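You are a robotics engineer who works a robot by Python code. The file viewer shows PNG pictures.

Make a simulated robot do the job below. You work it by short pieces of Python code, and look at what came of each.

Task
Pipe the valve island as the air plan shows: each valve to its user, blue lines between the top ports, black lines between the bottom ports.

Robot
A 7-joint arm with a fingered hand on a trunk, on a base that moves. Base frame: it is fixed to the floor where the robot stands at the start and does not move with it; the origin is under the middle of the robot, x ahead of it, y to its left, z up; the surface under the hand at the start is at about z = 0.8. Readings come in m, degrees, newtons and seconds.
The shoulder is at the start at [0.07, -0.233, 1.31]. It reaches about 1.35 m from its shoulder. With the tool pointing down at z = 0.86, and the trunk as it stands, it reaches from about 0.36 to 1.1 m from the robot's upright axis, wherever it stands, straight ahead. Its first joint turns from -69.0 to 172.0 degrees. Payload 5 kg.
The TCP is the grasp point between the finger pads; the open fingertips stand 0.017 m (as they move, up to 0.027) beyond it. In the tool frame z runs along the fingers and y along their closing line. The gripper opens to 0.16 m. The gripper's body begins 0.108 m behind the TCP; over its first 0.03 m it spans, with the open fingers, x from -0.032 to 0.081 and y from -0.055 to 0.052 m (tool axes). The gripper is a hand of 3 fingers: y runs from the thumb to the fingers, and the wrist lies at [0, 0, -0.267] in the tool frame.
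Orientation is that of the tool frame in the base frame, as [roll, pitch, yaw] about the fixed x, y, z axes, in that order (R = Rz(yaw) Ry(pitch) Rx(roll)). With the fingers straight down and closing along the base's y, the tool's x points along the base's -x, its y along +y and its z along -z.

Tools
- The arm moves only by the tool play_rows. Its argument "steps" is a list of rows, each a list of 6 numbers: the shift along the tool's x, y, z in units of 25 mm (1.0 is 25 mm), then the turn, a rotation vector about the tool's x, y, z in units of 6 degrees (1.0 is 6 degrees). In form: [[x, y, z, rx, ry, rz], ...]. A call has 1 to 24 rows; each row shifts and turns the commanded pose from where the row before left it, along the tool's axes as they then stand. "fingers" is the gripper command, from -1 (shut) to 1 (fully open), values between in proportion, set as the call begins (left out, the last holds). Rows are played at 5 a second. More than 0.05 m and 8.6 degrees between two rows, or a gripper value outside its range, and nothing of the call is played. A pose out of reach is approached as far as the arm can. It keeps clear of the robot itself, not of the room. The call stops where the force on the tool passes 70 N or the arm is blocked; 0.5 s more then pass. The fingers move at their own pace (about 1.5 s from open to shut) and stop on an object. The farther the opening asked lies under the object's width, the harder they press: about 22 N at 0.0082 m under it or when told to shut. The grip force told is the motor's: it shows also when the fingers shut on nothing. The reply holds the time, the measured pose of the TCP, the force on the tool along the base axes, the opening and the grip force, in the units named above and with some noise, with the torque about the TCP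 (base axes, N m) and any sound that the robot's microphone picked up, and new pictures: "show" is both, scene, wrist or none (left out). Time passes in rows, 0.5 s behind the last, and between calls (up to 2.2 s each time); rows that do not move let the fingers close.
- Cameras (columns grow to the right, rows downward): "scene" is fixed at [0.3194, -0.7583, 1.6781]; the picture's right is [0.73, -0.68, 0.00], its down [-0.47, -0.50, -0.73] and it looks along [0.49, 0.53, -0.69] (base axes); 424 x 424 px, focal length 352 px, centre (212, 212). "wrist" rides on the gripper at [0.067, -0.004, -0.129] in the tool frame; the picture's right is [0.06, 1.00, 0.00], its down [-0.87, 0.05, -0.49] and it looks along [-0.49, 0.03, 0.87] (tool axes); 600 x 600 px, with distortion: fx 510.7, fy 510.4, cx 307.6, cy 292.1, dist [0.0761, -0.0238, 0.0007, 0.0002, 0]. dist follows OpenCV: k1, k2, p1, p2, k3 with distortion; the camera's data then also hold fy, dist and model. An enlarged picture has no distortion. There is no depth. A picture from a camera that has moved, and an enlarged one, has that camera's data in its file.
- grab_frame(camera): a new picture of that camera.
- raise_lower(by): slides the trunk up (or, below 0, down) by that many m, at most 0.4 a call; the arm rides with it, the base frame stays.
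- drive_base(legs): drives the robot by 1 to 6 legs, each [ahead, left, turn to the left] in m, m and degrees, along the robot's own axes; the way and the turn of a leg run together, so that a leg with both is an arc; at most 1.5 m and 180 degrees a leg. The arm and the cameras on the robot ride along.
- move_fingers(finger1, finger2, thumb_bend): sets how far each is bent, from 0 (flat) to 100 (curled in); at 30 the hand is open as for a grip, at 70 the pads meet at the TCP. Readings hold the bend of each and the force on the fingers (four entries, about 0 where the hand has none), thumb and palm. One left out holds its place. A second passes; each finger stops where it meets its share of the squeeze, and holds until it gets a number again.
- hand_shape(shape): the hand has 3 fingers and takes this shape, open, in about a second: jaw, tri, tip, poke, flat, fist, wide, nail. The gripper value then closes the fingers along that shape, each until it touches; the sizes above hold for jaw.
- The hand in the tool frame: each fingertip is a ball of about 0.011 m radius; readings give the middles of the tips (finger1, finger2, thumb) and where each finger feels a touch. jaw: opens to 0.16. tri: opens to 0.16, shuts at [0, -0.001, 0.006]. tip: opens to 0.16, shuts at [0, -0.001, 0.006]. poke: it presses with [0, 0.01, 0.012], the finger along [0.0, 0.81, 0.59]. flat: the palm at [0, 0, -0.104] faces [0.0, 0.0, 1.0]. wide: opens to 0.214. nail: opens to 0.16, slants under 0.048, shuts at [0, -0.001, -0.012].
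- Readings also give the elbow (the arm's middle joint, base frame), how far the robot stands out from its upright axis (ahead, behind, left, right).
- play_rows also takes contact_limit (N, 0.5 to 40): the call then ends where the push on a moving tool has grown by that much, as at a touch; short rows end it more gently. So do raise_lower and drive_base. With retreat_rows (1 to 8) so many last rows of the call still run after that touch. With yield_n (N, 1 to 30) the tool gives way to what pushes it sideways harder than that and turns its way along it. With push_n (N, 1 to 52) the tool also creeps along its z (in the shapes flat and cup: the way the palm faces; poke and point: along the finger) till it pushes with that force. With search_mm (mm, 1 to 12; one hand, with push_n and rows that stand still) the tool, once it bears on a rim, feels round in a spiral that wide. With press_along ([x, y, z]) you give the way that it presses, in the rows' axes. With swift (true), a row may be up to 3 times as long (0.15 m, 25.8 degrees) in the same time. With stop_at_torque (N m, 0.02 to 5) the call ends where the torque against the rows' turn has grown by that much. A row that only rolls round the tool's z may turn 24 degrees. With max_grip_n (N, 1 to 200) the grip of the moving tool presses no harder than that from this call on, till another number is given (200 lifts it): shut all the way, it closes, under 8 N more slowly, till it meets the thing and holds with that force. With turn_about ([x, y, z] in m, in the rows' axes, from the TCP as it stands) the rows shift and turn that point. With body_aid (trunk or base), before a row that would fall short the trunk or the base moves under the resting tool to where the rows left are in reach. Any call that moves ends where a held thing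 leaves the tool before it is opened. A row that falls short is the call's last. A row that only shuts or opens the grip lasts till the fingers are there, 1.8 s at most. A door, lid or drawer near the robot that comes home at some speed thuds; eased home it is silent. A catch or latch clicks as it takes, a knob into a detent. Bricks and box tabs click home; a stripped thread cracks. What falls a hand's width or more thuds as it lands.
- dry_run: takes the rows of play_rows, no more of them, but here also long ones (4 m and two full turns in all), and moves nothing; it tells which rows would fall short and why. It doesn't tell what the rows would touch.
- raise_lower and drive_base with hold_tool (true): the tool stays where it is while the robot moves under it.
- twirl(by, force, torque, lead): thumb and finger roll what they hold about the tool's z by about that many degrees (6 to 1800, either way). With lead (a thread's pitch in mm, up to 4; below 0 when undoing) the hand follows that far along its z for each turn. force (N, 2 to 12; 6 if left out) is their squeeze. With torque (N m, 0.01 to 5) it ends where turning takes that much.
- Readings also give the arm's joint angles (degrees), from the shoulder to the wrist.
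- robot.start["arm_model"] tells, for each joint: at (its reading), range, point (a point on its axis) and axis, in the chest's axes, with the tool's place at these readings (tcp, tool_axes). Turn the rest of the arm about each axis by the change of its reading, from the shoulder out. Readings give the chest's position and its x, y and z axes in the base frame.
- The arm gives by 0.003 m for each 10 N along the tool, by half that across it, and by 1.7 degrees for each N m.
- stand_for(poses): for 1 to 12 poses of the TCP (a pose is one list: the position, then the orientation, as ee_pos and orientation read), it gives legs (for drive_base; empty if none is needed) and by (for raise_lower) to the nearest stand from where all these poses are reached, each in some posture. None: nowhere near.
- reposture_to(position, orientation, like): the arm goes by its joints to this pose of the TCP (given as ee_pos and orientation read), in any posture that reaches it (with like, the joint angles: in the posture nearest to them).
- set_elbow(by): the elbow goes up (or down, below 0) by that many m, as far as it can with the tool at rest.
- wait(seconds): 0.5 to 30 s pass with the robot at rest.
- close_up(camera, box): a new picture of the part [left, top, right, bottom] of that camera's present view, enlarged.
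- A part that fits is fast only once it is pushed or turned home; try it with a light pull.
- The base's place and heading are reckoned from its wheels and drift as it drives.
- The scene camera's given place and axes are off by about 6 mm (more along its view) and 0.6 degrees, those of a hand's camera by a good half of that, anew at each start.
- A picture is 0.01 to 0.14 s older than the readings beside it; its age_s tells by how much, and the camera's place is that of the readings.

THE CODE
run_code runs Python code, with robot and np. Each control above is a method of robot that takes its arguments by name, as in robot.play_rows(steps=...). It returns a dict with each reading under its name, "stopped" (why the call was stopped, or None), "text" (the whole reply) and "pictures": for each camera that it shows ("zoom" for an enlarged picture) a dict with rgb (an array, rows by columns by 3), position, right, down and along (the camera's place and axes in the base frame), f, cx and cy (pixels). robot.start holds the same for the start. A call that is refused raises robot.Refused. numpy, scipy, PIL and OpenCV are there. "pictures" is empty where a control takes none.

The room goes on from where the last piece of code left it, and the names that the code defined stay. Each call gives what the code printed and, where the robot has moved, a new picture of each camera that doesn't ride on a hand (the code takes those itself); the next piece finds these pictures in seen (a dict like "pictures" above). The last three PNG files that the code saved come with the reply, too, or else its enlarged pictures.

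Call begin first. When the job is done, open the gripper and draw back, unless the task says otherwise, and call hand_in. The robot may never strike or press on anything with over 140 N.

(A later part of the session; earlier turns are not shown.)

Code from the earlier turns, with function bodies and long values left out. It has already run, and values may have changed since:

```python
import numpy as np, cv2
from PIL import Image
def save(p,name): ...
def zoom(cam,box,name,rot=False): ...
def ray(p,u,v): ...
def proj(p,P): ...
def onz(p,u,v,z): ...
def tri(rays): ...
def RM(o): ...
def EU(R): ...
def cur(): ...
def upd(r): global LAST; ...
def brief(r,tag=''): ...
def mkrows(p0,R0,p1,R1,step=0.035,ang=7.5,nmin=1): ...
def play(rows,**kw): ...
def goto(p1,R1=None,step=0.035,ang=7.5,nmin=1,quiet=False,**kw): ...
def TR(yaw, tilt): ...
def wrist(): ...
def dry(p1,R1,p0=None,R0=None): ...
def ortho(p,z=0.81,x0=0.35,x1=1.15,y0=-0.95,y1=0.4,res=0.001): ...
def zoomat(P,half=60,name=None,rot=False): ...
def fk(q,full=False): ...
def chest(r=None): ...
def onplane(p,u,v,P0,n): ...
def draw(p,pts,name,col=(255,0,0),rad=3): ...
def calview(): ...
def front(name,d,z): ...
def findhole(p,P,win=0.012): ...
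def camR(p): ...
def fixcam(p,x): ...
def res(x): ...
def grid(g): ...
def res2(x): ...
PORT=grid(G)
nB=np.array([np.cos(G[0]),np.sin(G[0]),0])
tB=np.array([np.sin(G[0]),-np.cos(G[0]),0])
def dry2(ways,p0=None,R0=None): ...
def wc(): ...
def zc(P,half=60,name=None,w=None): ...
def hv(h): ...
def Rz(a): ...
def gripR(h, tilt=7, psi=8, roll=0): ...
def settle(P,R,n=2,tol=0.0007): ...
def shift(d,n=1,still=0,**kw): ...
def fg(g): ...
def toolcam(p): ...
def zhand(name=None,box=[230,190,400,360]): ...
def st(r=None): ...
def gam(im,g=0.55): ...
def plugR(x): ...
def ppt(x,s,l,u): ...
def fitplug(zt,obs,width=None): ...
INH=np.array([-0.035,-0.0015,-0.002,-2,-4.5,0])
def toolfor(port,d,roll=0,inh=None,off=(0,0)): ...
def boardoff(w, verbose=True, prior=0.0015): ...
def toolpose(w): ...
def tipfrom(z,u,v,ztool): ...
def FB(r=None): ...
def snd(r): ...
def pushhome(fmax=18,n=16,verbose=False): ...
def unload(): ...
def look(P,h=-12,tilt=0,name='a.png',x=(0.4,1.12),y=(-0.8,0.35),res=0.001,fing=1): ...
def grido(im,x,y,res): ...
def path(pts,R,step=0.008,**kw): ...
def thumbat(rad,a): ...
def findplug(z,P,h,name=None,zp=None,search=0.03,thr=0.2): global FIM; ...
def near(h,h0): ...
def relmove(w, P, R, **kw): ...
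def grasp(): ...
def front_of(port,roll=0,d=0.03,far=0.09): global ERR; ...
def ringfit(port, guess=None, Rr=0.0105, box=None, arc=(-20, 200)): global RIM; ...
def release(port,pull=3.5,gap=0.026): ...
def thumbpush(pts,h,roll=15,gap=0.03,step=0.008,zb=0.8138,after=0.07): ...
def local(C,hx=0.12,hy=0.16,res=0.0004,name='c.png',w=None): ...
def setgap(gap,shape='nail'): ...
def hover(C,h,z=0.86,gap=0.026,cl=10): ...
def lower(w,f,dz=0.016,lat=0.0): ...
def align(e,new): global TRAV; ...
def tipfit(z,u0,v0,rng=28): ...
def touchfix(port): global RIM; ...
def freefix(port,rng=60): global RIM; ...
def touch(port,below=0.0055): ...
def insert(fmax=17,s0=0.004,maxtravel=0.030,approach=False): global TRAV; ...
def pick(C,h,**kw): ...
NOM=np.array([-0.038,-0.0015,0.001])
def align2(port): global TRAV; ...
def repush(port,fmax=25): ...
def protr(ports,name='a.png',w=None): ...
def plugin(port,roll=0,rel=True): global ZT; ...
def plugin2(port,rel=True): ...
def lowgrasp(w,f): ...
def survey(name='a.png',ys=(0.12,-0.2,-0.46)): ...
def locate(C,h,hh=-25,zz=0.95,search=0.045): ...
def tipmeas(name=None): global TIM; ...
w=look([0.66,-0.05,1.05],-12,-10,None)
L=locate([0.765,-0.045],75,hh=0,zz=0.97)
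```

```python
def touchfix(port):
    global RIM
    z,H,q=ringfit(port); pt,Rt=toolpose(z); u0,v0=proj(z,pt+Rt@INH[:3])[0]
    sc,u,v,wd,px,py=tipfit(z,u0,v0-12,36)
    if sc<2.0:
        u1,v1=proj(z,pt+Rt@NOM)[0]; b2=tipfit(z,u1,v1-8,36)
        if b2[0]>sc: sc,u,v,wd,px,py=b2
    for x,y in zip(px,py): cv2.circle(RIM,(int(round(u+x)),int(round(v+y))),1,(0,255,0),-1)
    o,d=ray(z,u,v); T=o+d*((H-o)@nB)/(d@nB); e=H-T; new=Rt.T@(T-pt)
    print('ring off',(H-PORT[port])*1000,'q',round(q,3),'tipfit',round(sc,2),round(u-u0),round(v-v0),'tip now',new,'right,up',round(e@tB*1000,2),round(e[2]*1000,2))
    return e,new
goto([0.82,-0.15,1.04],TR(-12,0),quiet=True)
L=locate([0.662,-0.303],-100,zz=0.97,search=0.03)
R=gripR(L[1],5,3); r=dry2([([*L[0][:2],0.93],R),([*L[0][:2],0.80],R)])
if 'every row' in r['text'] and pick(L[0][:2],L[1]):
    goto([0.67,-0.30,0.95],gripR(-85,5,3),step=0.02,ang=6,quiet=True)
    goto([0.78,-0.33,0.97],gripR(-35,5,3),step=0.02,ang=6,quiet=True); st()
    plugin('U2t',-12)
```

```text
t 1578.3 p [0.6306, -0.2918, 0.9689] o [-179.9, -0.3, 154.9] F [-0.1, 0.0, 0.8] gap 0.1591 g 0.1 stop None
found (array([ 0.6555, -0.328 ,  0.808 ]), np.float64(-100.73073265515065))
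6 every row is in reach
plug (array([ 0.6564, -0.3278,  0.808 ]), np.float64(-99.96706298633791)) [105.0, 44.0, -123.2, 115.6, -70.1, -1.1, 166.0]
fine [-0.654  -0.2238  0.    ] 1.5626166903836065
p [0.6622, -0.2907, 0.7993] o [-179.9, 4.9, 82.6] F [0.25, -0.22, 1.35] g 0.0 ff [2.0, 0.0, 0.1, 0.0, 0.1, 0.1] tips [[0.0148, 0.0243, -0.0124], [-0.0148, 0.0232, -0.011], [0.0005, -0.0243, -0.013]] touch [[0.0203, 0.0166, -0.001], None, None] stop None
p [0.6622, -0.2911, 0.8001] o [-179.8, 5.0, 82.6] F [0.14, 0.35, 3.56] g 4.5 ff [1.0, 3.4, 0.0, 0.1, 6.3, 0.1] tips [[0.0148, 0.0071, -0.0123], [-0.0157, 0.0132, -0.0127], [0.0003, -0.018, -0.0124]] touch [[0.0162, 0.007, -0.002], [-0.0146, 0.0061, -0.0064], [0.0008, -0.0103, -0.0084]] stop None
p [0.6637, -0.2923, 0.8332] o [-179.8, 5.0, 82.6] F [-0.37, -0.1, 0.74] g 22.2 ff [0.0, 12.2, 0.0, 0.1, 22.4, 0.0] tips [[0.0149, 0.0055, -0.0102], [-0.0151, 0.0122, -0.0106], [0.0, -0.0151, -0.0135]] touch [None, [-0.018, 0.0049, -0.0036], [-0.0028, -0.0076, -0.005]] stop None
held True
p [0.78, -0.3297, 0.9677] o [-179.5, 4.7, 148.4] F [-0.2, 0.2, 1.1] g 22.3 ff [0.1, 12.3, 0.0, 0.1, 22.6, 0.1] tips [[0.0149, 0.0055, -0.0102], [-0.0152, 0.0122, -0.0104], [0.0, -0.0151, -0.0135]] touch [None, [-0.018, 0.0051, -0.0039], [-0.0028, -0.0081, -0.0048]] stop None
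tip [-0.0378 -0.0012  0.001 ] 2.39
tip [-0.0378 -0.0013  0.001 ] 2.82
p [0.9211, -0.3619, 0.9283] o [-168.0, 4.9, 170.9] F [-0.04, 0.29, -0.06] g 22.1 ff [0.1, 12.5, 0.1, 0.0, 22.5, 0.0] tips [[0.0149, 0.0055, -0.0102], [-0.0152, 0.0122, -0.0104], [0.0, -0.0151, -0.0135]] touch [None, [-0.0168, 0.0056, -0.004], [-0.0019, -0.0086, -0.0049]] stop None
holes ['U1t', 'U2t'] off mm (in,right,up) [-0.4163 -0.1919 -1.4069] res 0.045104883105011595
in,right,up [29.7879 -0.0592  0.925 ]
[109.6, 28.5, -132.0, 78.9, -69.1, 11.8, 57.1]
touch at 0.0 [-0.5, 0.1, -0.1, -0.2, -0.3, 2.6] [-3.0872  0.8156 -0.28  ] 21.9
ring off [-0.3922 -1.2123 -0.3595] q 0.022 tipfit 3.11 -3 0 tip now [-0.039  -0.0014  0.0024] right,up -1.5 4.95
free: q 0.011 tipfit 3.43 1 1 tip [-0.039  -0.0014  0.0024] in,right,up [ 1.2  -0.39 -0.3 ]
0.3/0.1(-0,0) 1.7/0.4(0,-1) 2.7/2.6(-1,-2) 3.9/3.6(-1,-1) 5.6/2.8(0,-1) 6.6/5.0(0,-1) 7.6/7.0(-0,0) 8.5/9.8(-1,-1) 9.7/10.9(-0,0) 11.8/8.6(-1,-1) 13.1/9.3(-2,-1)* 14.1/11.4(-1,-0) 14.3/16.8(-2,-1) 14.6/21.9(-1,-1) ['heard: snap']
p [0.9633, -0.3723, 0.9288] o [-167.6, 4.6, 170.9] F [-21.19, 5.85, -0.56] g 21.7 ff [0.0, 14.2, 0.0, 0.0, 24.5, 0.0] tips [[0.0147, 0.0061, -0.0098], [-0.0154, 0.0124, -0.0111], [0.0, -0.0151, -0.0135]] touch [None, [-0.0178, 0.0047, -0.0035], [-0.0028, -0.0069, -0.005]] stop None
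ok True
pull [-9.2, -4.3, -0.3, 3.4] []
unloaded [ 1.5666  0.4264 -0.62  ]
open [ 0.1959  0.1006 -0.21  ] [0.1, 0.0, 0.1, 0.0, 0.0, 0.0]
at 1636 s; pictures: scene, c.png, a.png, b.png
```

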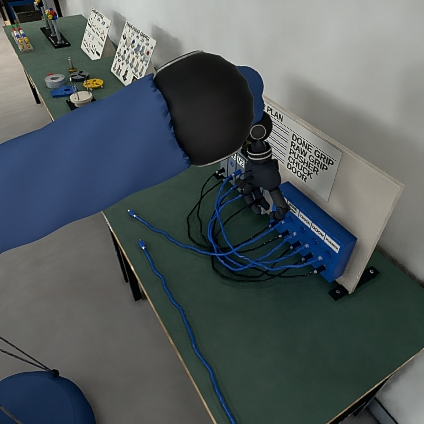

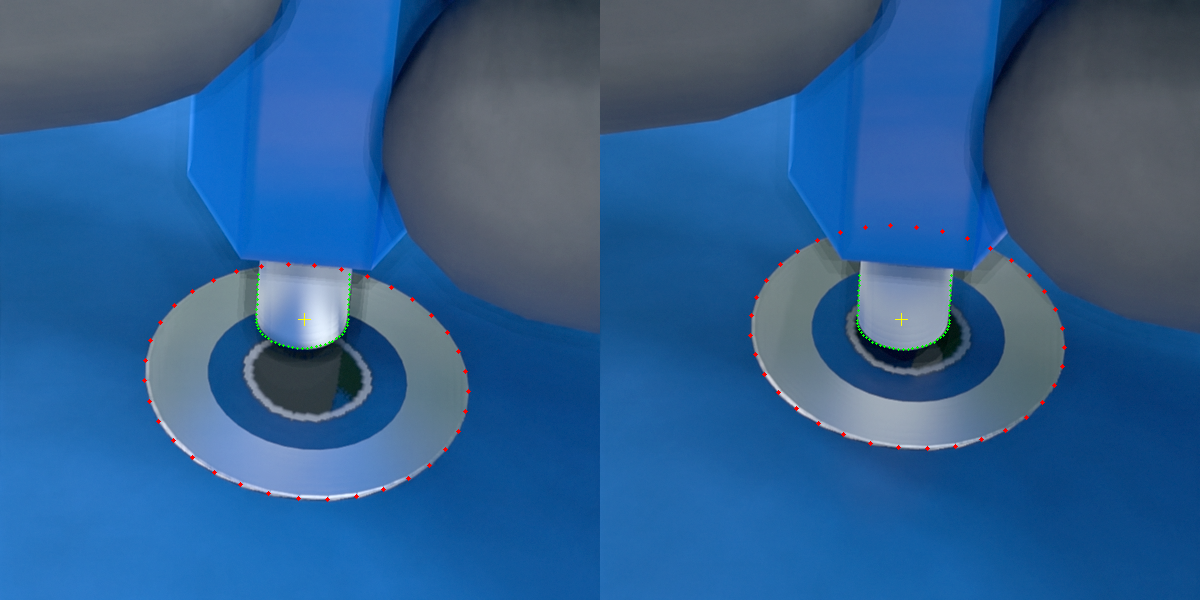

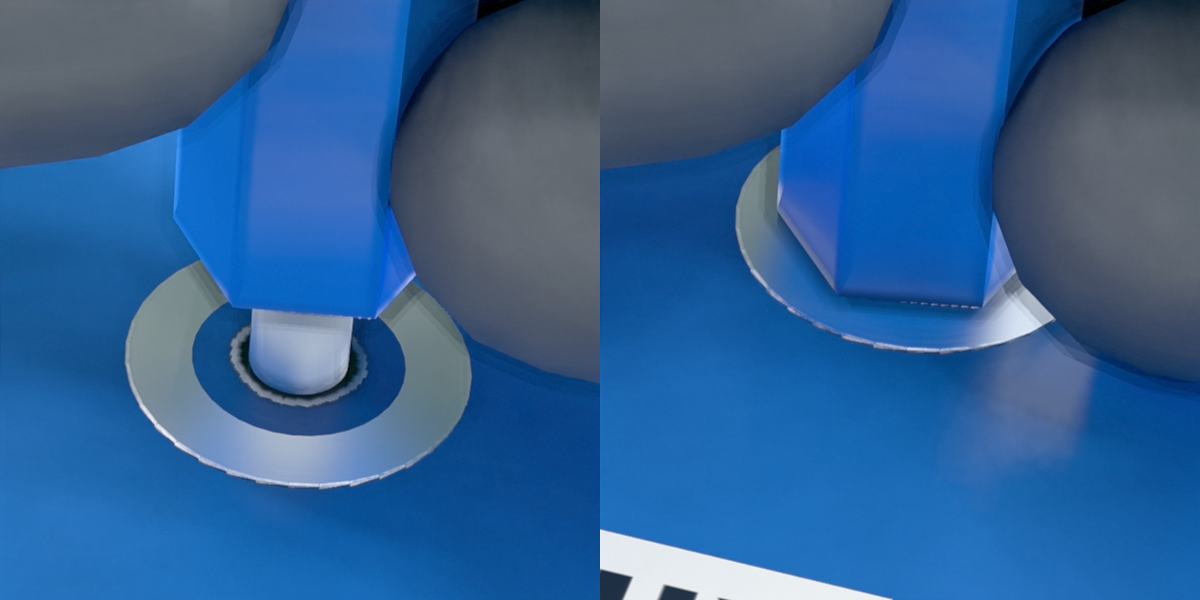

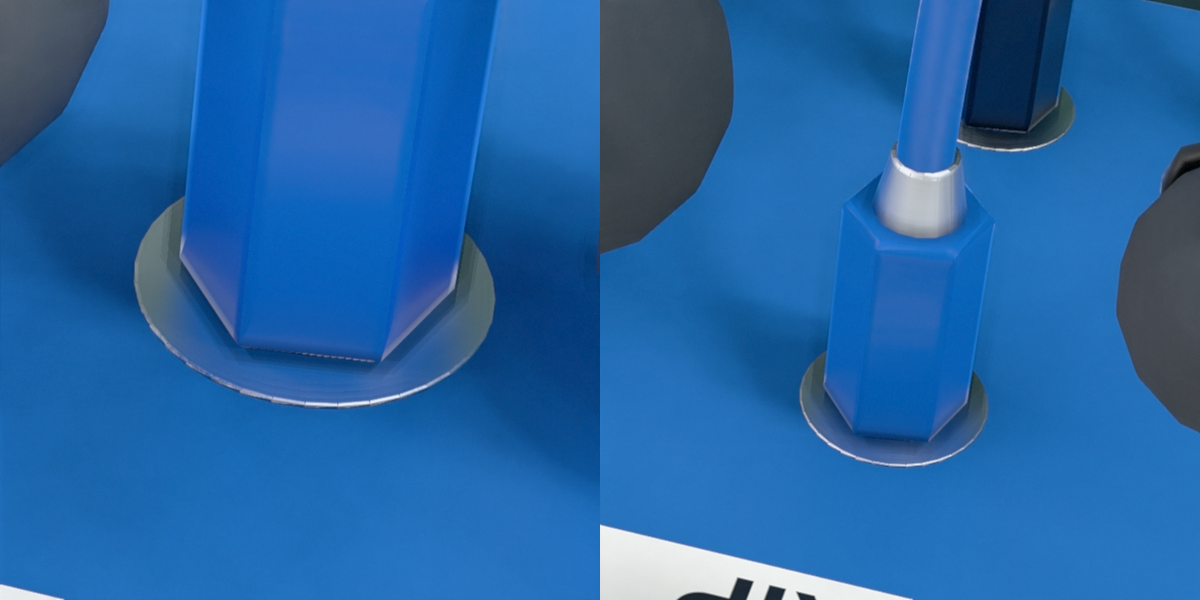

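```python
goto([0.80,-0.25,1.05],TR(-12,0),quiet=True)
L=locate([0.66,-0.052],76,hh=0,zz=0.98,search=0.03)
if L and pick(L[0][:2],L[1]):
    goto([0.69,-0.05,0.97],gripR(70,5,3),step=0.02,ang=6,quiet=True)
    goto([0.80,-0.03,0.985],gripR(40,5,3),step=0.02,ang=6,quiet=True); st()
    goto([0.88,-0.03,0.965],gripR(10,5,3),step=0.02,ang=6,quiet=True); st()
    plugin('V2t',-12)
```

```text
t 1639.8 p [0.6303, -0.0396, 0.9804] o [-179.8, -0.2, 179.7] F [-0.2, 0.3, 0.5] gap 0.1599 g 0.1 stop None
found (array([ 0.6633, -0.0291,  0.808 ]), np.float64(75.6248367650629))
plug (array([ 0.6638, -0.028 ,  0.808 ]), np.float64(74.80064762882125)) [107.3, 26.0, -125.1, 116.9, -54.1, 0.5, 8.3]
fine [ 1.2462 -0.7937  0.    ] -1.4260544314182368
p [0.6556, -0.0644, 0.8006] o [-179.7, 4.9, -102.3] F [0.01, -0.03, 3.51] g 0.0 ff [2.8, 0.0, 0.1, 0.0, 0.0, 0.1] tips [[0.0152, 0.0234, -0.0117], [-0.0154, 0.0236, -0.0117], [-0.0006, -0.0246, -0.0136]] touch [[0.021, 0.0153, -0.0009], None, None] stop None
p [0.656, -0.0644, 0.7999] o [-179.6, 5.1, -102.1] F [0.2, 0.04, 3.56] g 4.8 ff [1.7, 3.4, 0.0, 0.0, 6.5, 0.0] tips [[0.0146, 0.0065, -0.012], [-0.0155, 0.0148, -0.0109], [-0.0001, -0.0188, -0.0133]] touch [[0.0169, 0.0065, -0.0013], [-0.0159, 0.0071, -0.0071], [-0.0007, -0.0099, -0.0082]] stop None
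p [0.6558, -0.0658, 0.8372] o [-179.6, 5.1, -102.1] F [-0.09, -1.02, 0.73] g 22.2 ff [0.0, 10.4, 0.0, 0.0, 20.8, 0.0] tips [[0.0152, 0.0061, -0.0115], [-0.0147, 0.0127, -0.0106], [0.0002, -0.0156, -0.0138]] touch [None, [-0.0182, 0.0057, -0.0043], [-0.0037, -0.0067, -0.0064]] stop None
held True
p [0.7997, -0.0301, 0.9842] o [180.0, 4.9, -137.2] F [0.1, 0.7, 1.1] g 22.2 ff [0.0, 10.4, 0.1, 0.0, 21.1, 0.0] tips [[0.0152, 0.0061, -0.0115], [-0.0147, 0.0127, -0.0106], [0.0002, -0.0156, -0.0138]] touch [None, [-0.0179, 0.0046, -0.0041], [-0.0031, -0.006, -0.006]] stop None
p [0.8803, -0.0294, 0.9678] o [-179.6, 5.0, -166.8] F [-0.8, -0.3, 0.8] g 22.0 ff [0.0, 10.5, 0.0, 0.1, 21.5, 0.0] tips [[0.0153, 0.0058, -0.0104], [-0.0147, 0.0127, -0.0106], [0.0002, -0.0156, -0.0138]] touch [None, [-0.0179, 0.005, -0.0034], [-0.0028, -0.0074, -0.0061]] stop None
tip [-0.0385 -0.0016  0.001 ] 2.55
tip [-0.0385 -0.0014  0.001 ] 2.07
p [0.9895, -0.0517, 0.9317] o [-167.7, 5.3, 170.8] F [-0.75, 0.2, 0.3] g 21.9 ff [0.0, 10.6, 0.0, 0.0, 21.1, 0.0] tips [[0.0153, 0.0058, -0.0104], [-0.0147, 0.0127, -0.0106], [0.0002, -0.0156, -0.0138]] touch [None, [-0.017, 0.0052, -0.0043], [-0.0032, -0.0066, -0.0058]] stop None
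holes ['V1t', 'V2t'] off mm (in,right,up) [-0.476  -0.4308 -0.5534] res 0.0770669885128541
in,right,up [29.0023 -0.4991 -1.6864]
[101.8, 0.6, -126.1, 54.4, -75.7, 19.6, 62.4]
touch at 0.001 [0.3, 0.5, 0.3, 0.3, 0.1, 0.5, 2.8] [-3.1835 -0.0026 -0.19  ] 21.5
ring off [-0.6438  0.7068 -1.2841] q 0.003 tipfit 2.69 -1 -1 tip now [-0.0389 -0.0014  0.0017] right,up -0.25 7.17
free: q 0.022 tipfit 3.04 -2 1 tip [-0.0389 -0.0015  0.0016] in,right,up [1.42 0.43 0.2 ]
0.1/-0.2(-0,0) 1.3/1.0(0,0) 2.5/2.4(2,-0) 3.6/4.0(1,-1) 5.4/3.0(0,-1) 6.4/5.1(-0,-1) 7.3/7.3(1,-1) 8.1/10.3(2,0) 9.1/12.3(2,-1) 11.3/9.5(1,0)* 12.8/9.5(1,-0) 13.1/14.5(2,-0) 13.3/20.1(2,-0) ['heard: snap']
p [1.0306, -0.0591, 0.9296] o [-167.8, 5.0, 170.5] F [-20.1, 2.3, -0.11] g 22.5 ff [0.1, 10.5, 0.0, 0.0, 26.3, 0.0] tips [[0.0139, 0.0056, -0.0111], [-0.0154, 0.0119, -0.011], [-0.0005, -0.0144, -0.0133]] touch [None, [-0.0157, 0.0048, -0.0019], [0.0, -0.0063, -0.0053]] stop None
ok True
pull [-6.6, -3.0, 1.8, 5.4] []
unloaded [-0.5998  0.2534 -1.74  ]
open [-0.3105  0.3132 -0.3   ] [0.1, 0.1, 0.1, 0.1, 0.1, 0.1]
at 1702 s; pictures: scene, c.png, a.png, b.png
```

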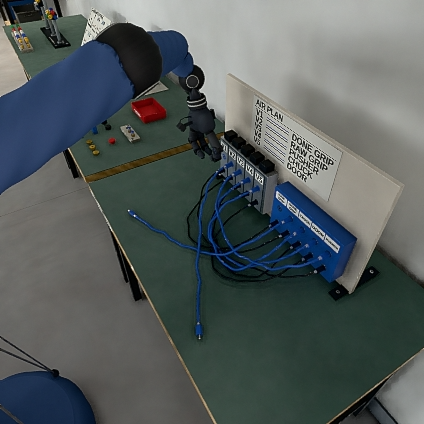

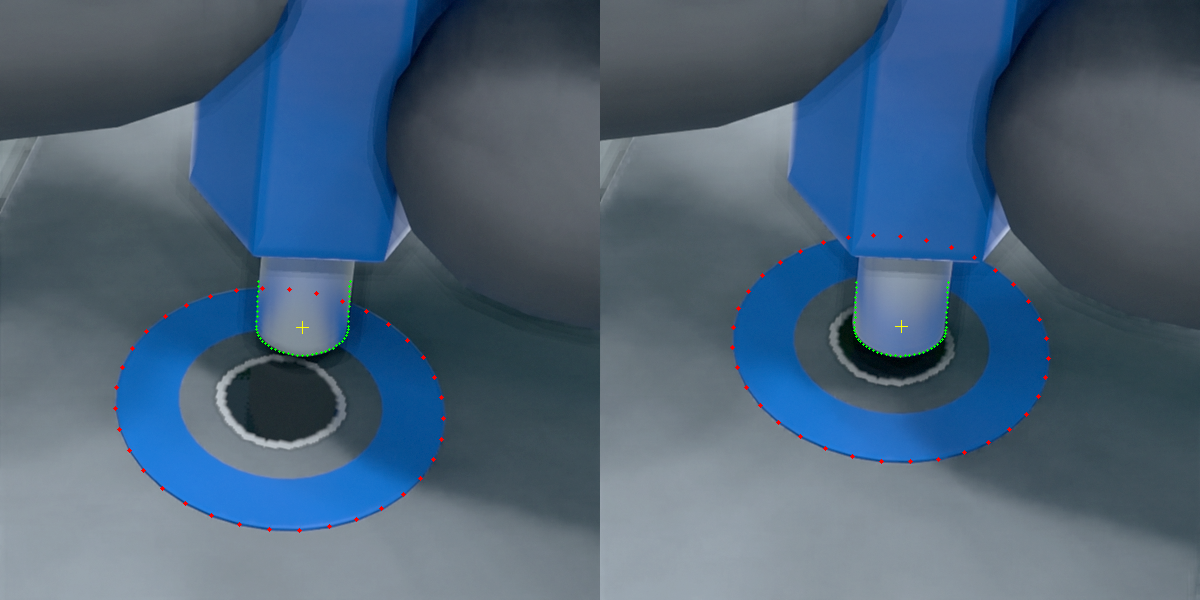

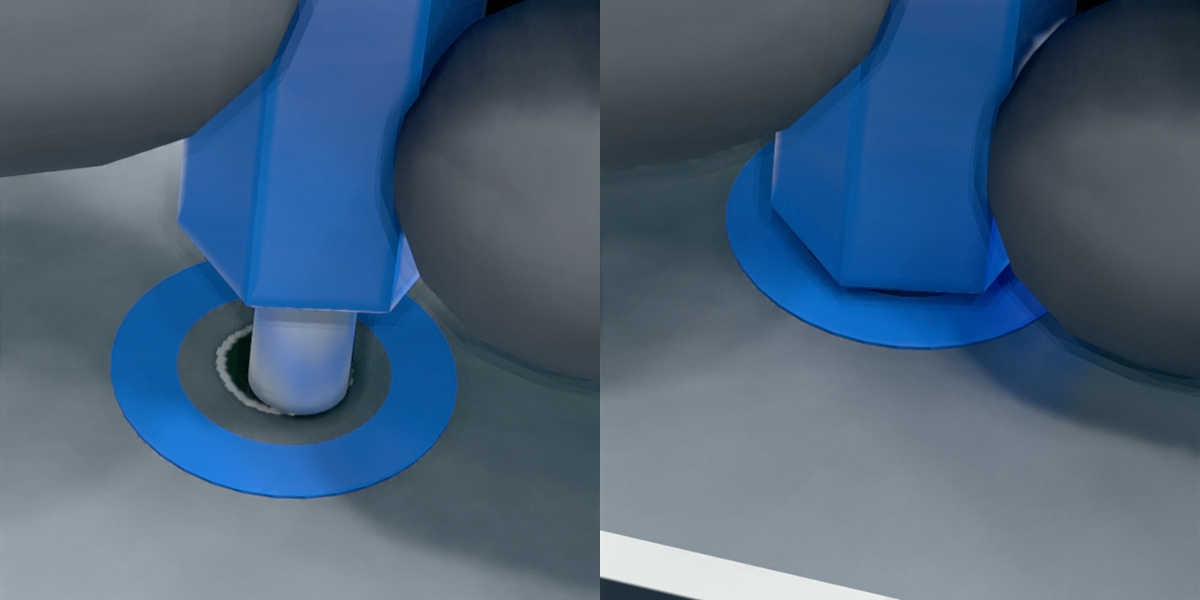

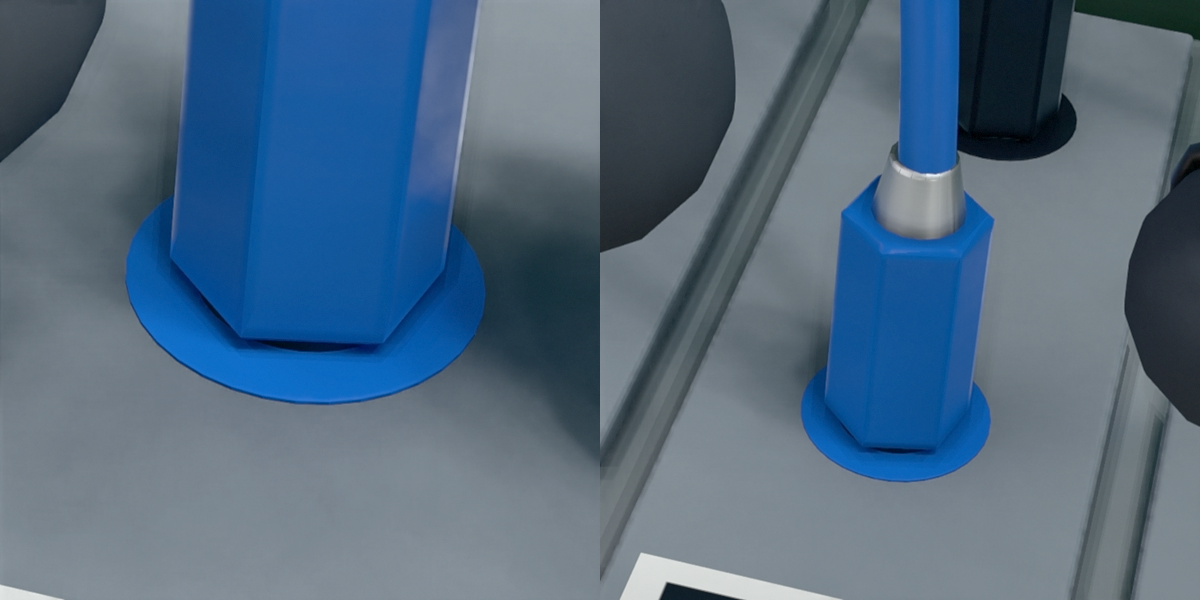

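```python
goto([0.82,-0.15,1.06],TR(-12,0),quiet=True)
P=onz(seen['scene'],199,330,0.808); print(P)
L=locate([P[0],P[1]],-133,hh=-25,zz=0.98,search=0.05)
```

```text
[ 0.608  -0.3958  0.808 ]
 t 1706.2 p [0.5766, -0.3853, 0.9826] o [-179.8, -0.1, 155.3] F [0.0, -0.2, 0.1] gap 0.1596 g 0.0 stop None
found (array([ 0.5811, -0.4234,  0.808 ]), np.float64(-126.64929692525608))
at 1707 s; pictures: scene, c.png
```

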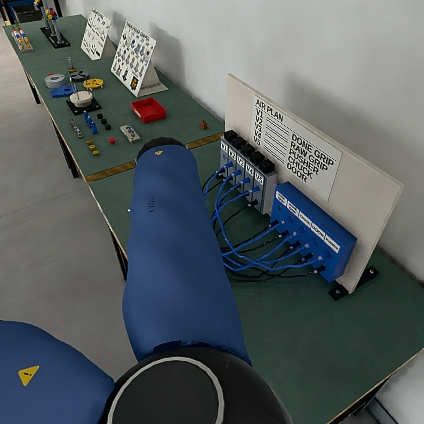

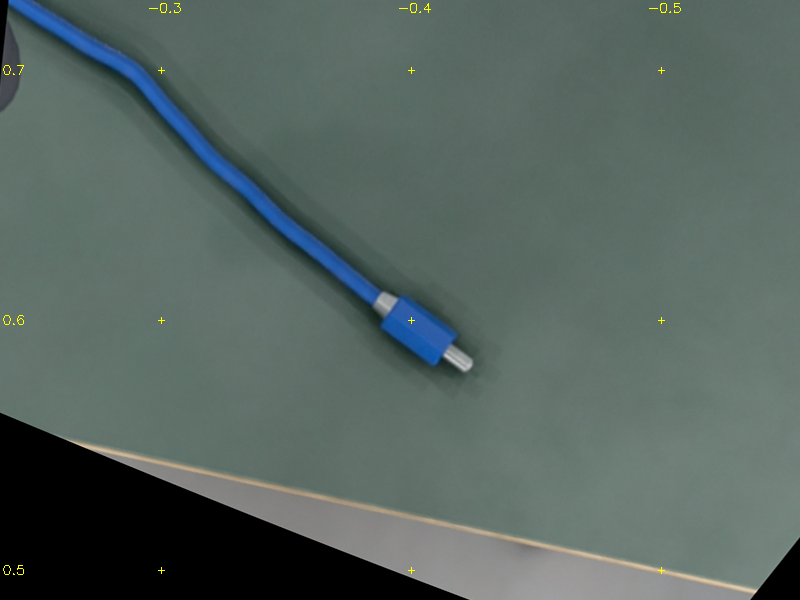

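```python
thumbpush([(0.572,-0.393),(0.585,-0.403),(0.60,-0.413),(0.63,-0.429),(0.655,-0.438)],-30,roll=18,step=0.006)
L=locate([0.668,-0.44],-100,hh=-25,zz=0.97,search=0.05)
if L:
    R=gripR(L[1],5,3); r=dry2([([*L[0][:2],0.93],R),([*L[0][:2],0.80],R)])
```

```text
ball z 0.8143386834691596 [0.1, 0.1, 0.1, 0.0, 0.2, 0.1] [-0.3144 -0.0339  0.6   ]
p [0.667, -0.4181, 0.8274] o [162.1, 0.1, 150.0] F [-0.1, -0.9, 0.3] g 0.1 ff [0.0, 0.0, 0.0, 0.0, 0.1, 0.1] tips [[0.0146, 0.0248, 0.0068], [-0.0151, 0.0251, 0.0064], [0.0002, -0.0262, 0.0048]] touch None stop None
 t 1724.5 p [0.6368, -0.4307, 0.969] o [179.9, 0.0, 155.3] F [0.0, 0.6, 0.2] gap 0.1339 g 0.1 stop None
found (array([ 0.6672, -0.4594,  0.808 ]), np.float64(-96.90428026189927))
6 every row is in reach
at 1725 s; pictures: scene, c.png
```

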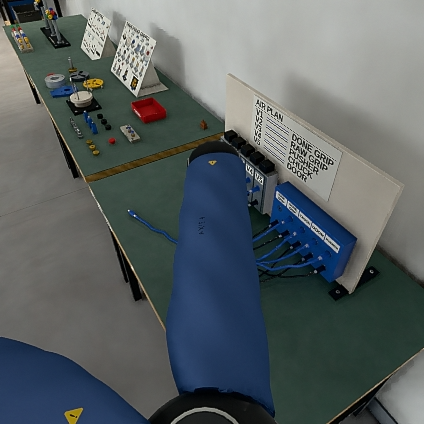

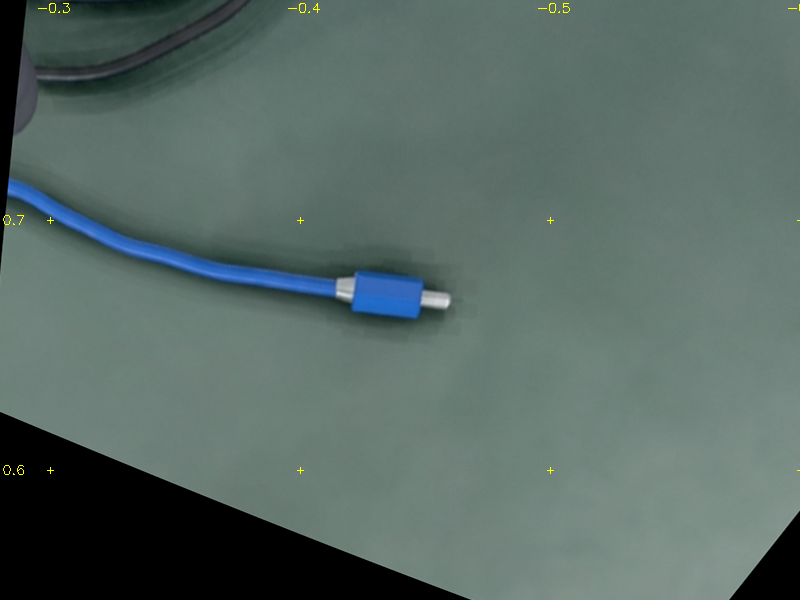

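```python
if pick(L[0][:2],L[1]):
    goto([0.68,-0.41,0.95],gripR(-85,5,3),step=0.02,ang=6,quiet=True)
    goto([0.76,-0.35,0.975],gripR(-45,5,3),step=0.02,ang=6,quiet=True); st()
    goto([0.83,-0.30,0.965],gripR(-15,5,3),step=0.02,ang=6,quiet=True); st()
    plugin('U1t',-12)
```

```text
plug (array([ 0.6674, -0.4582,  0.808 ]), np.float64(-95.95488452499407)) [104.8, 55.9, -122.7, 111.3, -72.5, -2.3, 146.8]
fine [ 0.26  -1.657  0.   ] 2.9316558916051463
p [0.6714, -0.4238, 0.7999] o [-179.8, 5.2, 86.9] F [0.18, 0.07, 0.06] g 0.0 ff [0.1, 0.0, 0.0, 0.0, 0.0, 0.0] tips [[0.0151, 0.0237, -0.0117], [-0.0153, 0.0234, -0.0121], [0.0001, -0.0254, -0.0127]] touch None stop None
p [0.6703, -0.4237, 0.8007] o [-179.8, 5.2, 86.9] F [-0.28, 0.31, 3.59] g 5.2 ff [0.1, 2.6, 0.1, 0.0, 6.6, 0.0] tips [[0.0147, 0.0071, -0.0108], [-0.0153, 0.0138, -0.012], [0.0003, -0.017, -0.0135]] touch [None, [-0.0148, 0.0057, -0.0076], [0.0001, -0.0084, -0.0087]] stop None
p [0.6716, -0.4227, 0.8349] o [-180.0, 5.2, 86.9] F [0.06, -0.08, -0.45] g 4.9 ff [0.1, 2.3, 0.0, 0.0, 5.2, 0.1] tips [[0.0151, 0.0077, -0.0102], [-0.0153, 0.0138, -0.012], [0.0003, -0.017, -0.0135]] touch [None, [-0.0176, 0.0061, -0.0059], [0.0012, -0.0078, -0.0079]] stop None
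held True
p [0.7588, -0.3527, 0.9742] o [-179.5, 5.1, 137.6] F [-0.5, 0.3, 0.1] g 5.0 ff [0.1, 2.1, 0.0, 0.0, 5.2, 0.0] tips [[0.0151, 0.0077, -0.0102], [-0.0153, 0.0138, -0.012], [0.0003, -0.017, -0.0135]] touch [None, [-0.0159, 0.0062, -0.0055], [0.0005, -0.0076, -0.0082]] stop None
p [0.8312, -0.298, 0.9667] o [-179.9, 4.9, 168.4] F [0.4, 0.1, 1.1] g 5.4 ff [0.0, 2.3, 0.0, 0.1, 5.3, 0.0] tips [[0.0151, 0.0077, -0.0102], [-0.0153, 0.0138, -0.012], [0.0003, -0.017, -0.0135]] touch [None, [-0.0173, 0.0054, -0.0059], [0.0007, -0.0087, -0.0078]] stop None
tip [-0.038   0.0007  0.001 ] 3.31
tip [-0.038   0.0007  0.001 ] 2.5
p [0.9327, -0.3161, 0.9324] o [-167.6, 5.0, 170.6] F [-0.12, -0.22, -0.05] g 4.7 ff [0.1, 2.2, 0.0, 0.1, 5.1, 0.0] tips [[0.0151, 0.0077, -0.0102], [-0.0153, 0.0138, -0.012], [0.0003, -0.017, -0.0135]] touch [None, [-0.017, 0.0066, -0.0061], [0.0006, -0.0078, -0.0078]] stop None
holes ['U1t'] off mm (in,right,up) [-0.2077 -0.1812 -0.2695] res 0.0009970053102961174
in,right,up [27.842  -0.7233 -1.4837]
[108.3, 24.7, -130.2, 76.9, -70.5, 12.3, 59.2]
touch at 0.002 [0.1, -0.1, -0.1, 0.2, -0.3, 0.1, -0.2, 1.6, 'g6'] [-2.3333  0.0476 -0.21  ] 5.6
ring off [-1.2264 -0.0543 -0.0926] q 0.023 tipfit 3.02 4 -6 tip now [-0.0374  0.0009  0.0009] right,up 0.34 4.86
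free: q 0.022 tipfit 3.51 -6 2 tip [-0.0374  0.0005  0.0007] in,right,up [ 2.78 -0.16 -0.55]
-1.3/-0.0(-0,-0) 0.2/-0.0(0,0) 1.4/1.3(-1,-1) 2.6/2.6(-1,-1) 3.8/3.9(0,-1) 5.4/3.6(-0,-1) 6.2/6.5(-1,-1) 7.0/9.2(-1,-1) 7.8/12.3(-0,-1) 9.4/11.7(-2,-1) 11.3/10.2(-1,-1)* 12.6/11.0(-2,-1) 13.2/14.8(-2,-2) 13.1/21.7(-1,-2) ['heard: snap']
p [0.9743, -0.3234, 0.9296] o [-167.4, 4.9, 170.8] F [-21.0, 5.49, -1.66] g 21.8 ff [0.0, 13.3, 0.0, 0.1, 23.3, 0.0] tips [[0.0147, 0.0055, -0.0112], [-0.0152, 0.0137, -0.0111], [0.0007, -0.0151, -0.0137]] touch [None, [-0.0198, 0.0079, -0.0028], [-0.0029, -0.0062, -0.0061]] stop None
ok True
pull [-5.7, -0.4, 3.9] []
unloaded [-1.6362 -0.1349 -1.02  ]
open [-0.6785 -0.1081 -0.48  ] [0.0, 0.0, 0.0, 0.0, 0.0, 0.0]
at 1789 s; pictures: scene, c.png, a.png, b.png
```

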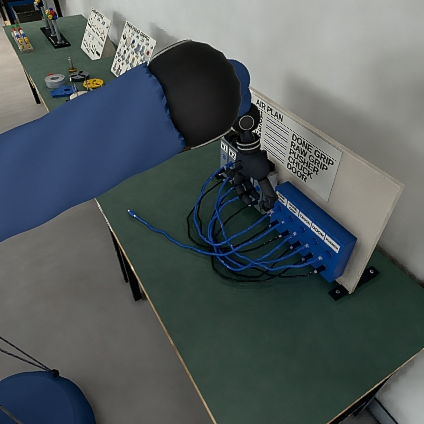

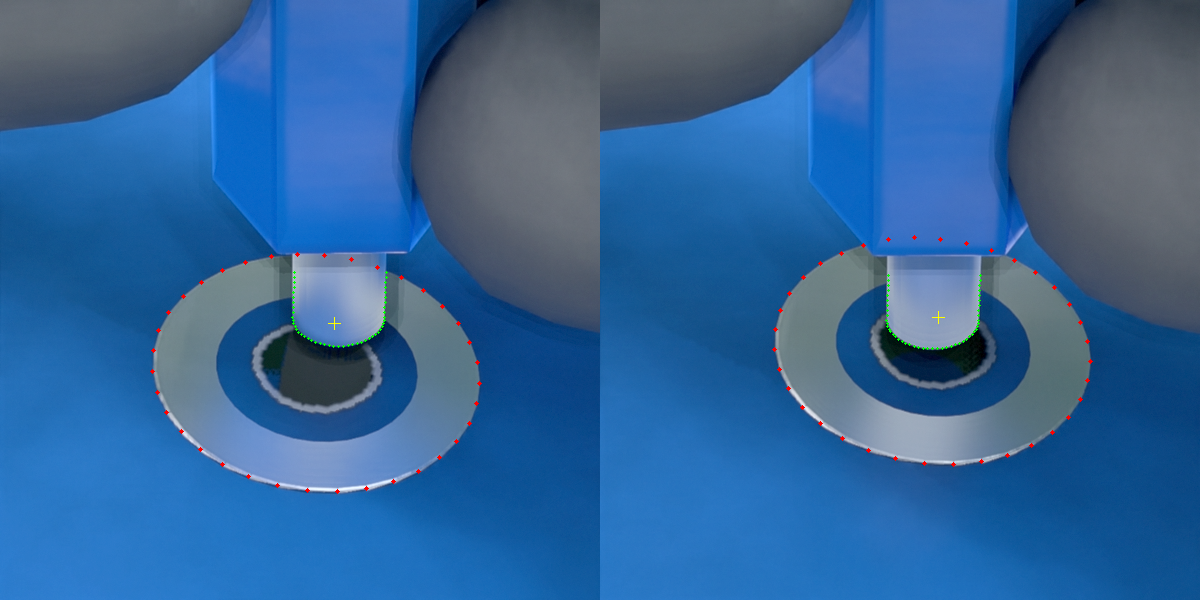

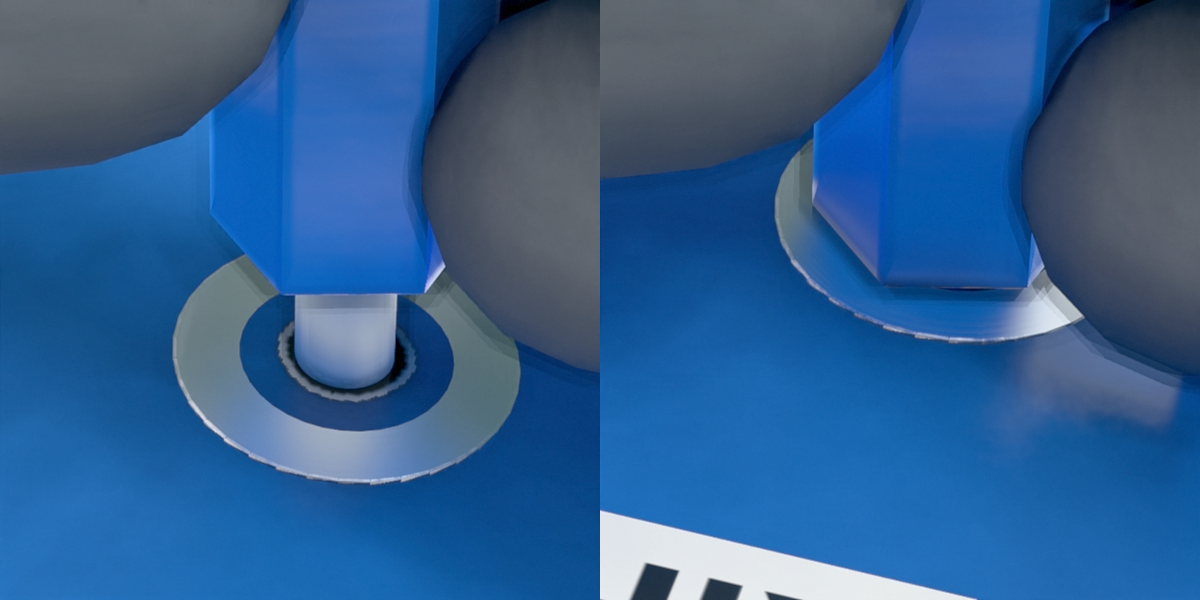

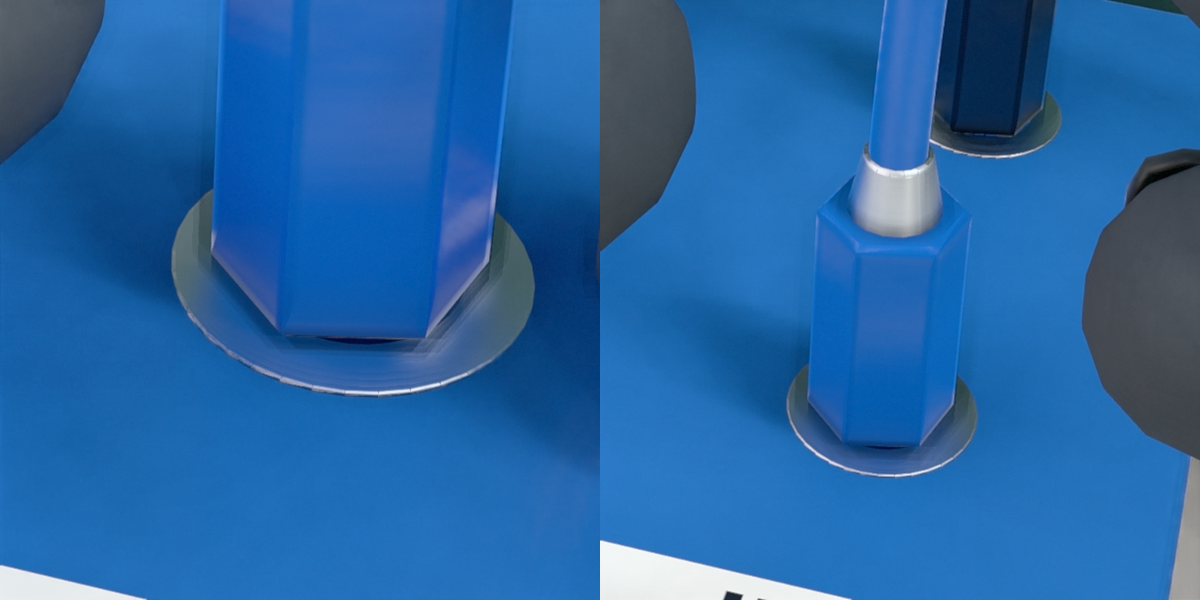

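```python
goto([0.80,-0.2,1.06],TR(-12,0),quiet=True)
L=locate([0.72,0.10],92,hh=10,zz=0.98,search=0.05)
print(L)
st()
```

```text
t 1792.8 p [0.6871, 0.1102, 0.9806] o [-179.8, -0.2, -169.9] F [0.1, -0.2, 0.3] gap 0.1596 g 0.0 stop None
found (array([0.716 , 0.1159, 0.808 ]), np.float64(91.23071785028054))
(array([0.7165, 0.0909, 0.808 ]), np.float64(91.23071785028054))
p [0.687, 0.1107, 0.9804] o [-179.9, -0.2, -169.9] F [0.09, 0.01, 0.05] g 0.1 ff [0.0, 0.0, 0.1, 0.1, 0.0, 0.0] tips [[0.0148, 0.091, 0.0059], [-0.015, 0.091, 0.0061], [-0.0005, -0.0923, 0.005]] touch None stop None
at 1793 s; pictures: scene, c.png
```

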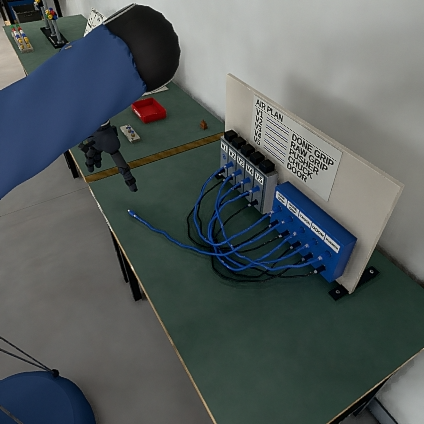

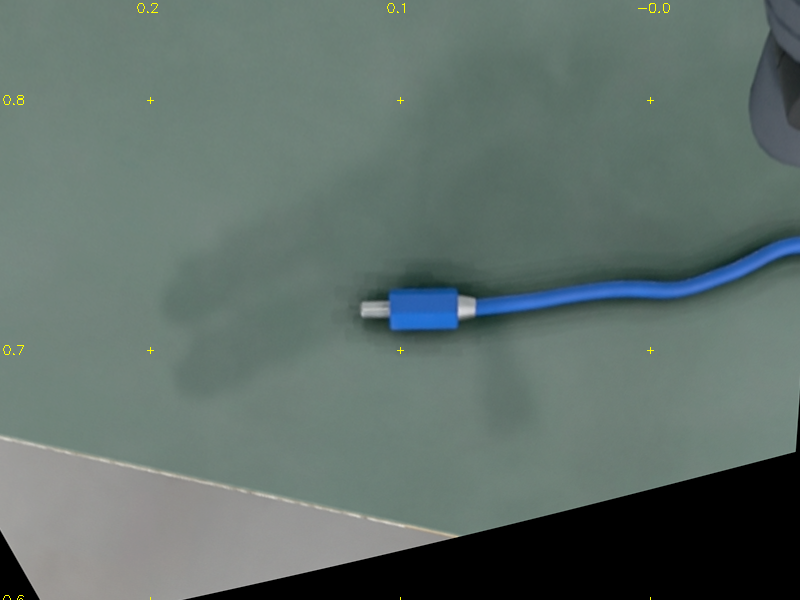

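```python
ok=pick(L[0][:2],L[1])
print(ok)
if ok:
    goto([0.75,0.08,0.96],gripR(75,5,3),step=0.02,ang=6,quiet=True)
    goto([0.88,0.03,0.965],gripR(20,5,3),step=0.02,ang=6,quiet=True)
    st()
```

```text
plug (array([0.7162, 0.1175, 0.808 ]), np.float64(91.22505536072993)) [108.0, 9.0, -127.2, 101.6, -48.5, 10.6, -3.3]
fine [-0.1859 -0.9537  0.    ] -2.6406791287163287
p [0.7164, 0.0785, 0.8003] o [-179.8, 4.6, -85.9] F [-0.84, -0.38, 3.76] g 0.1 ff [3.0, 0.0, 0.1, 0.0, 0.1, 0.0] tips [[0.0143, 0.0229, -0.0126], [-0.0152, 0.0239, -0.0121], [-0.0007, -0.0248, -0.0125]] touch [[0.0207, 0.0154, -0.0014], None, None] stop None
p [0.7162, 0.079, 0.7995] o [-179.7, 4.7, -85.9] F [-0.29, 0.28, 3.48] g 4.7 ff [2.9, 2.6, 0.0, 0.0, 5.7, 0.0] tips [[0.0154, 0.0074, -0.0124], [-0.0153, 0.0148, -0.0107], [0.0003, -0.0176, -0.0134]] touch [[0.0161, 0.0061, -0.0023], [-0.0162, 0.0066, -0.0077], [0.0, -0.0104, -0.008]] stop None
p [0.7163, 0.0786, 0.8366] o [-179.7, 5.0, -85.9] F [-0.08, -0.25, -0.54] g 21.9 ff [0.1, 10.9, 0.1, 0.1, 21.5, 0.1] tips [[0.0149, 0.0068, -0.0115], [-0.015, 0.0129, -0.0113], [0.0002, -0.0154, -0.0133]] touch [None, [-0.0152, 0.0059, -0.003], [-0.0037, -0.0067, -0.0054]] stop None
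held True
True
p [0.8791, 0.0305, 0.9635] o [-179.3, 5.2, -157.0] F [-0.6, 0.0, 0.6] g 22.0 ff [0.0, 11.3, 0.0, 0.0, 22.7, 0.0] tips [[0.0157, 0.0053, -0.0112], [-0.015, 0.0129, -0.0113], [0.0002, -0.0154, -0.0133]] touch [None, [-0.0162, 0.0062, -0.003], [-0.0022, -0.0065, -0.0053]] stop None
at 1819 s; pictures: scene, a.png, b.png, c.png
```

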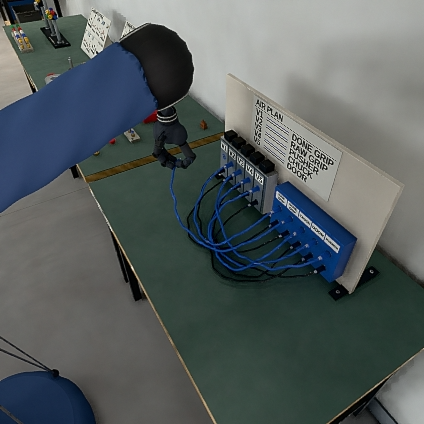

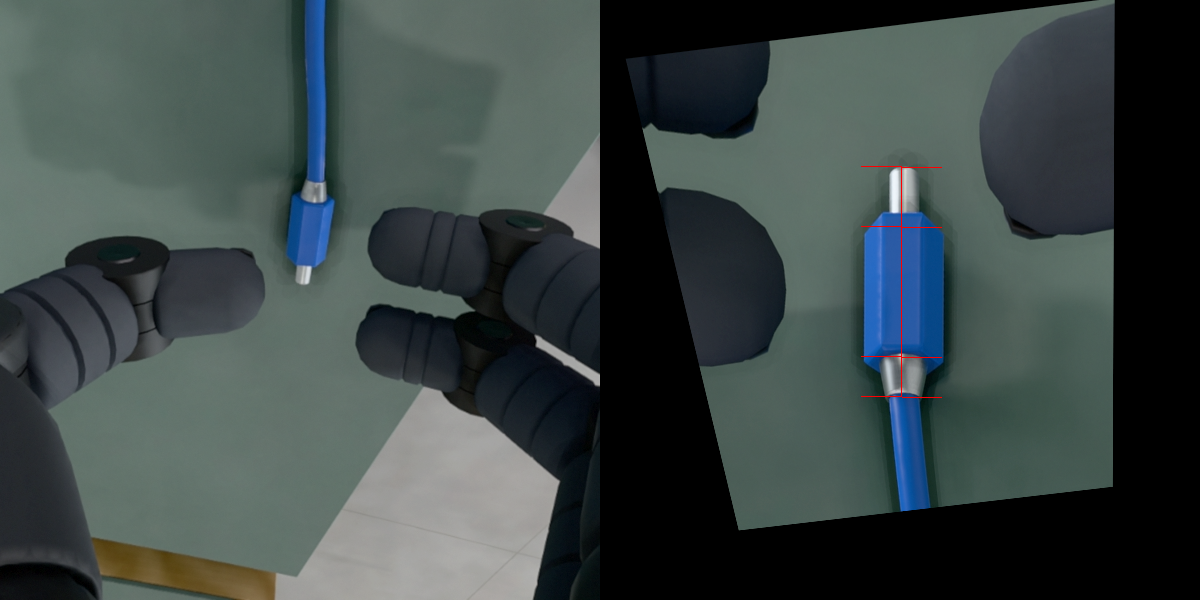

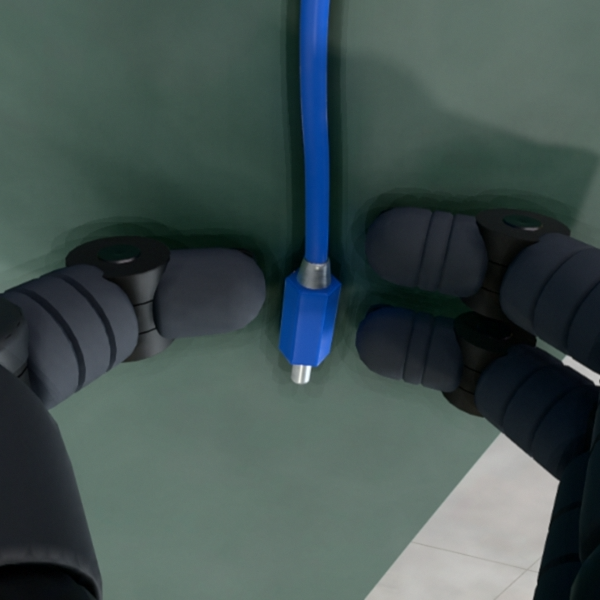

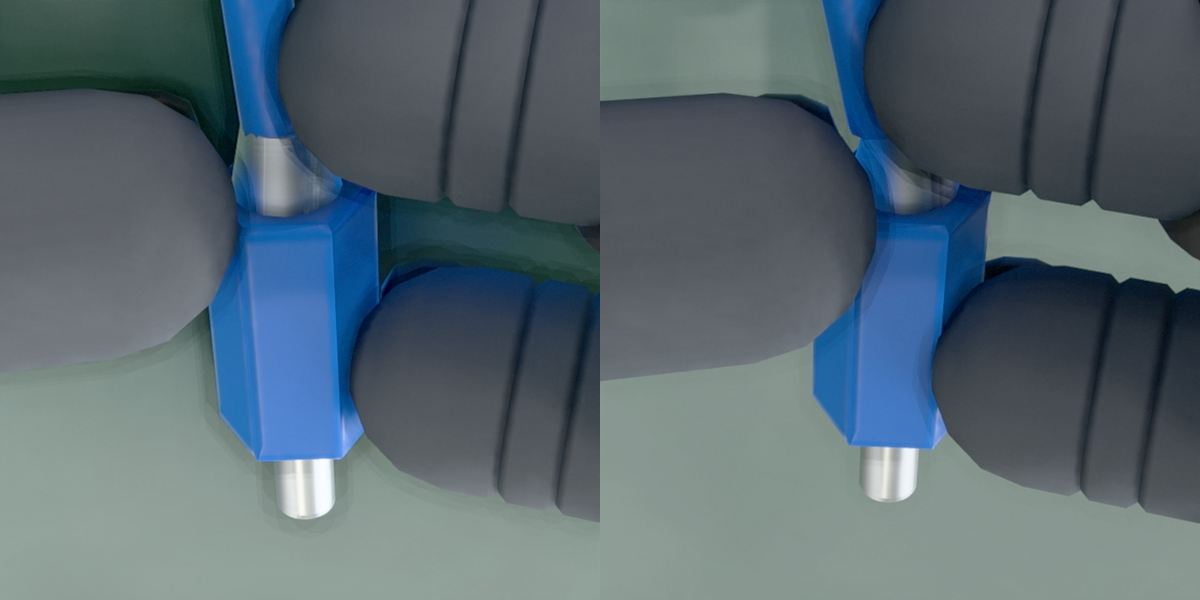

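```python
plugin('V1t',-12)
```

```text
tip [-0.0379  0.0005  0.001 ] 1.88
tip [-0.0379  0.0004  0.001 ] 2.18
p [0.9997, 0.0007, 0.9334] o [-167.9, 4.7, 170.8] F [-0.61, -0.18, 1.0] g 22.1 ff [0.0, 11.2, 0.1, 0.0, 22.7, 0.1] tips [[0.0157, 0.0053, -0.0112], [-0.015, 0.0129, -0.0113], [0.0002, -0.0154, -0.0133]] touch [None, [-0.016, 0.0066, -0.003], [-0.0023, -0.007, -0.0062]] stop None
holes ['V1t'] off mm (in,right,up) [-0.8203  0.2151 -0.9333] res 0.004424480517627671
in,right,up [31.4452  1.1641 -3.6674]
[100.4, -5.9, -128.6, 45.5, -76.6, 24.6, 60.0]
touch at -0.002 [0.0, 0.0, -0.0, 6.0] [-6.6883  0.822   0.38  ] 22.2
ring off [-0.1866 -0.3024 -1.1433] q 0.011 tipfit 2.74 0 -5 tip now [-0.0386  0.0004  0.0025] right,up -0.23 8.62
free: q 0.015 tipfit 2.97 2 -1 tip [-0.0386  0.0005  0.0025] in,right,up [2.41 0.01 0.24]
-1.1/0.8(-0,1) 0.6/-0.1(0,1) 1.6/2.1(0,1) 2.7/3.9(1,0) 4.1/4.1(0,-0) 5.1/6.4(1,-0) 5.9/9.2(3,-0) 7.2/9.9(1,-0) 8.9/9.0(1,-1)* 9.9/11.4(0,-1) 10.8/13.8(1,-1) 11.2/18.4(2,-1) 11.5/23.5(3,-0) ['heard: snap']
p [1.0427, -0.0081, 0.9304] o [-167.9, 4.6, 170.5] F [-23.67, 1.71, -0.42] g 22.3 ff [0.0, 10.6, 0.0, 0.0, 26.9, 0.0] tips [[0.015, 0.006, -0.011], [-0.015, 0.0129, -0.0113], [0.0002, -0.0154, -0.0133]] touch [None, [-0.0121, 0.0055, -0.0036], [-0.0019, -0.0066, -0.0055]] stop None
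ok True
pull [-5.5, 0.3, 2.5, 6.3] []
unloaded [-1.5849 -0.4634  0.85  ]
open [-0.4699  0.0512  0.16  ] [0.0, 0.0, 0.1, 0.1, 0.1, 0.0]
at 1854 s; pictures: scene, c.png, a.png, b.png
```

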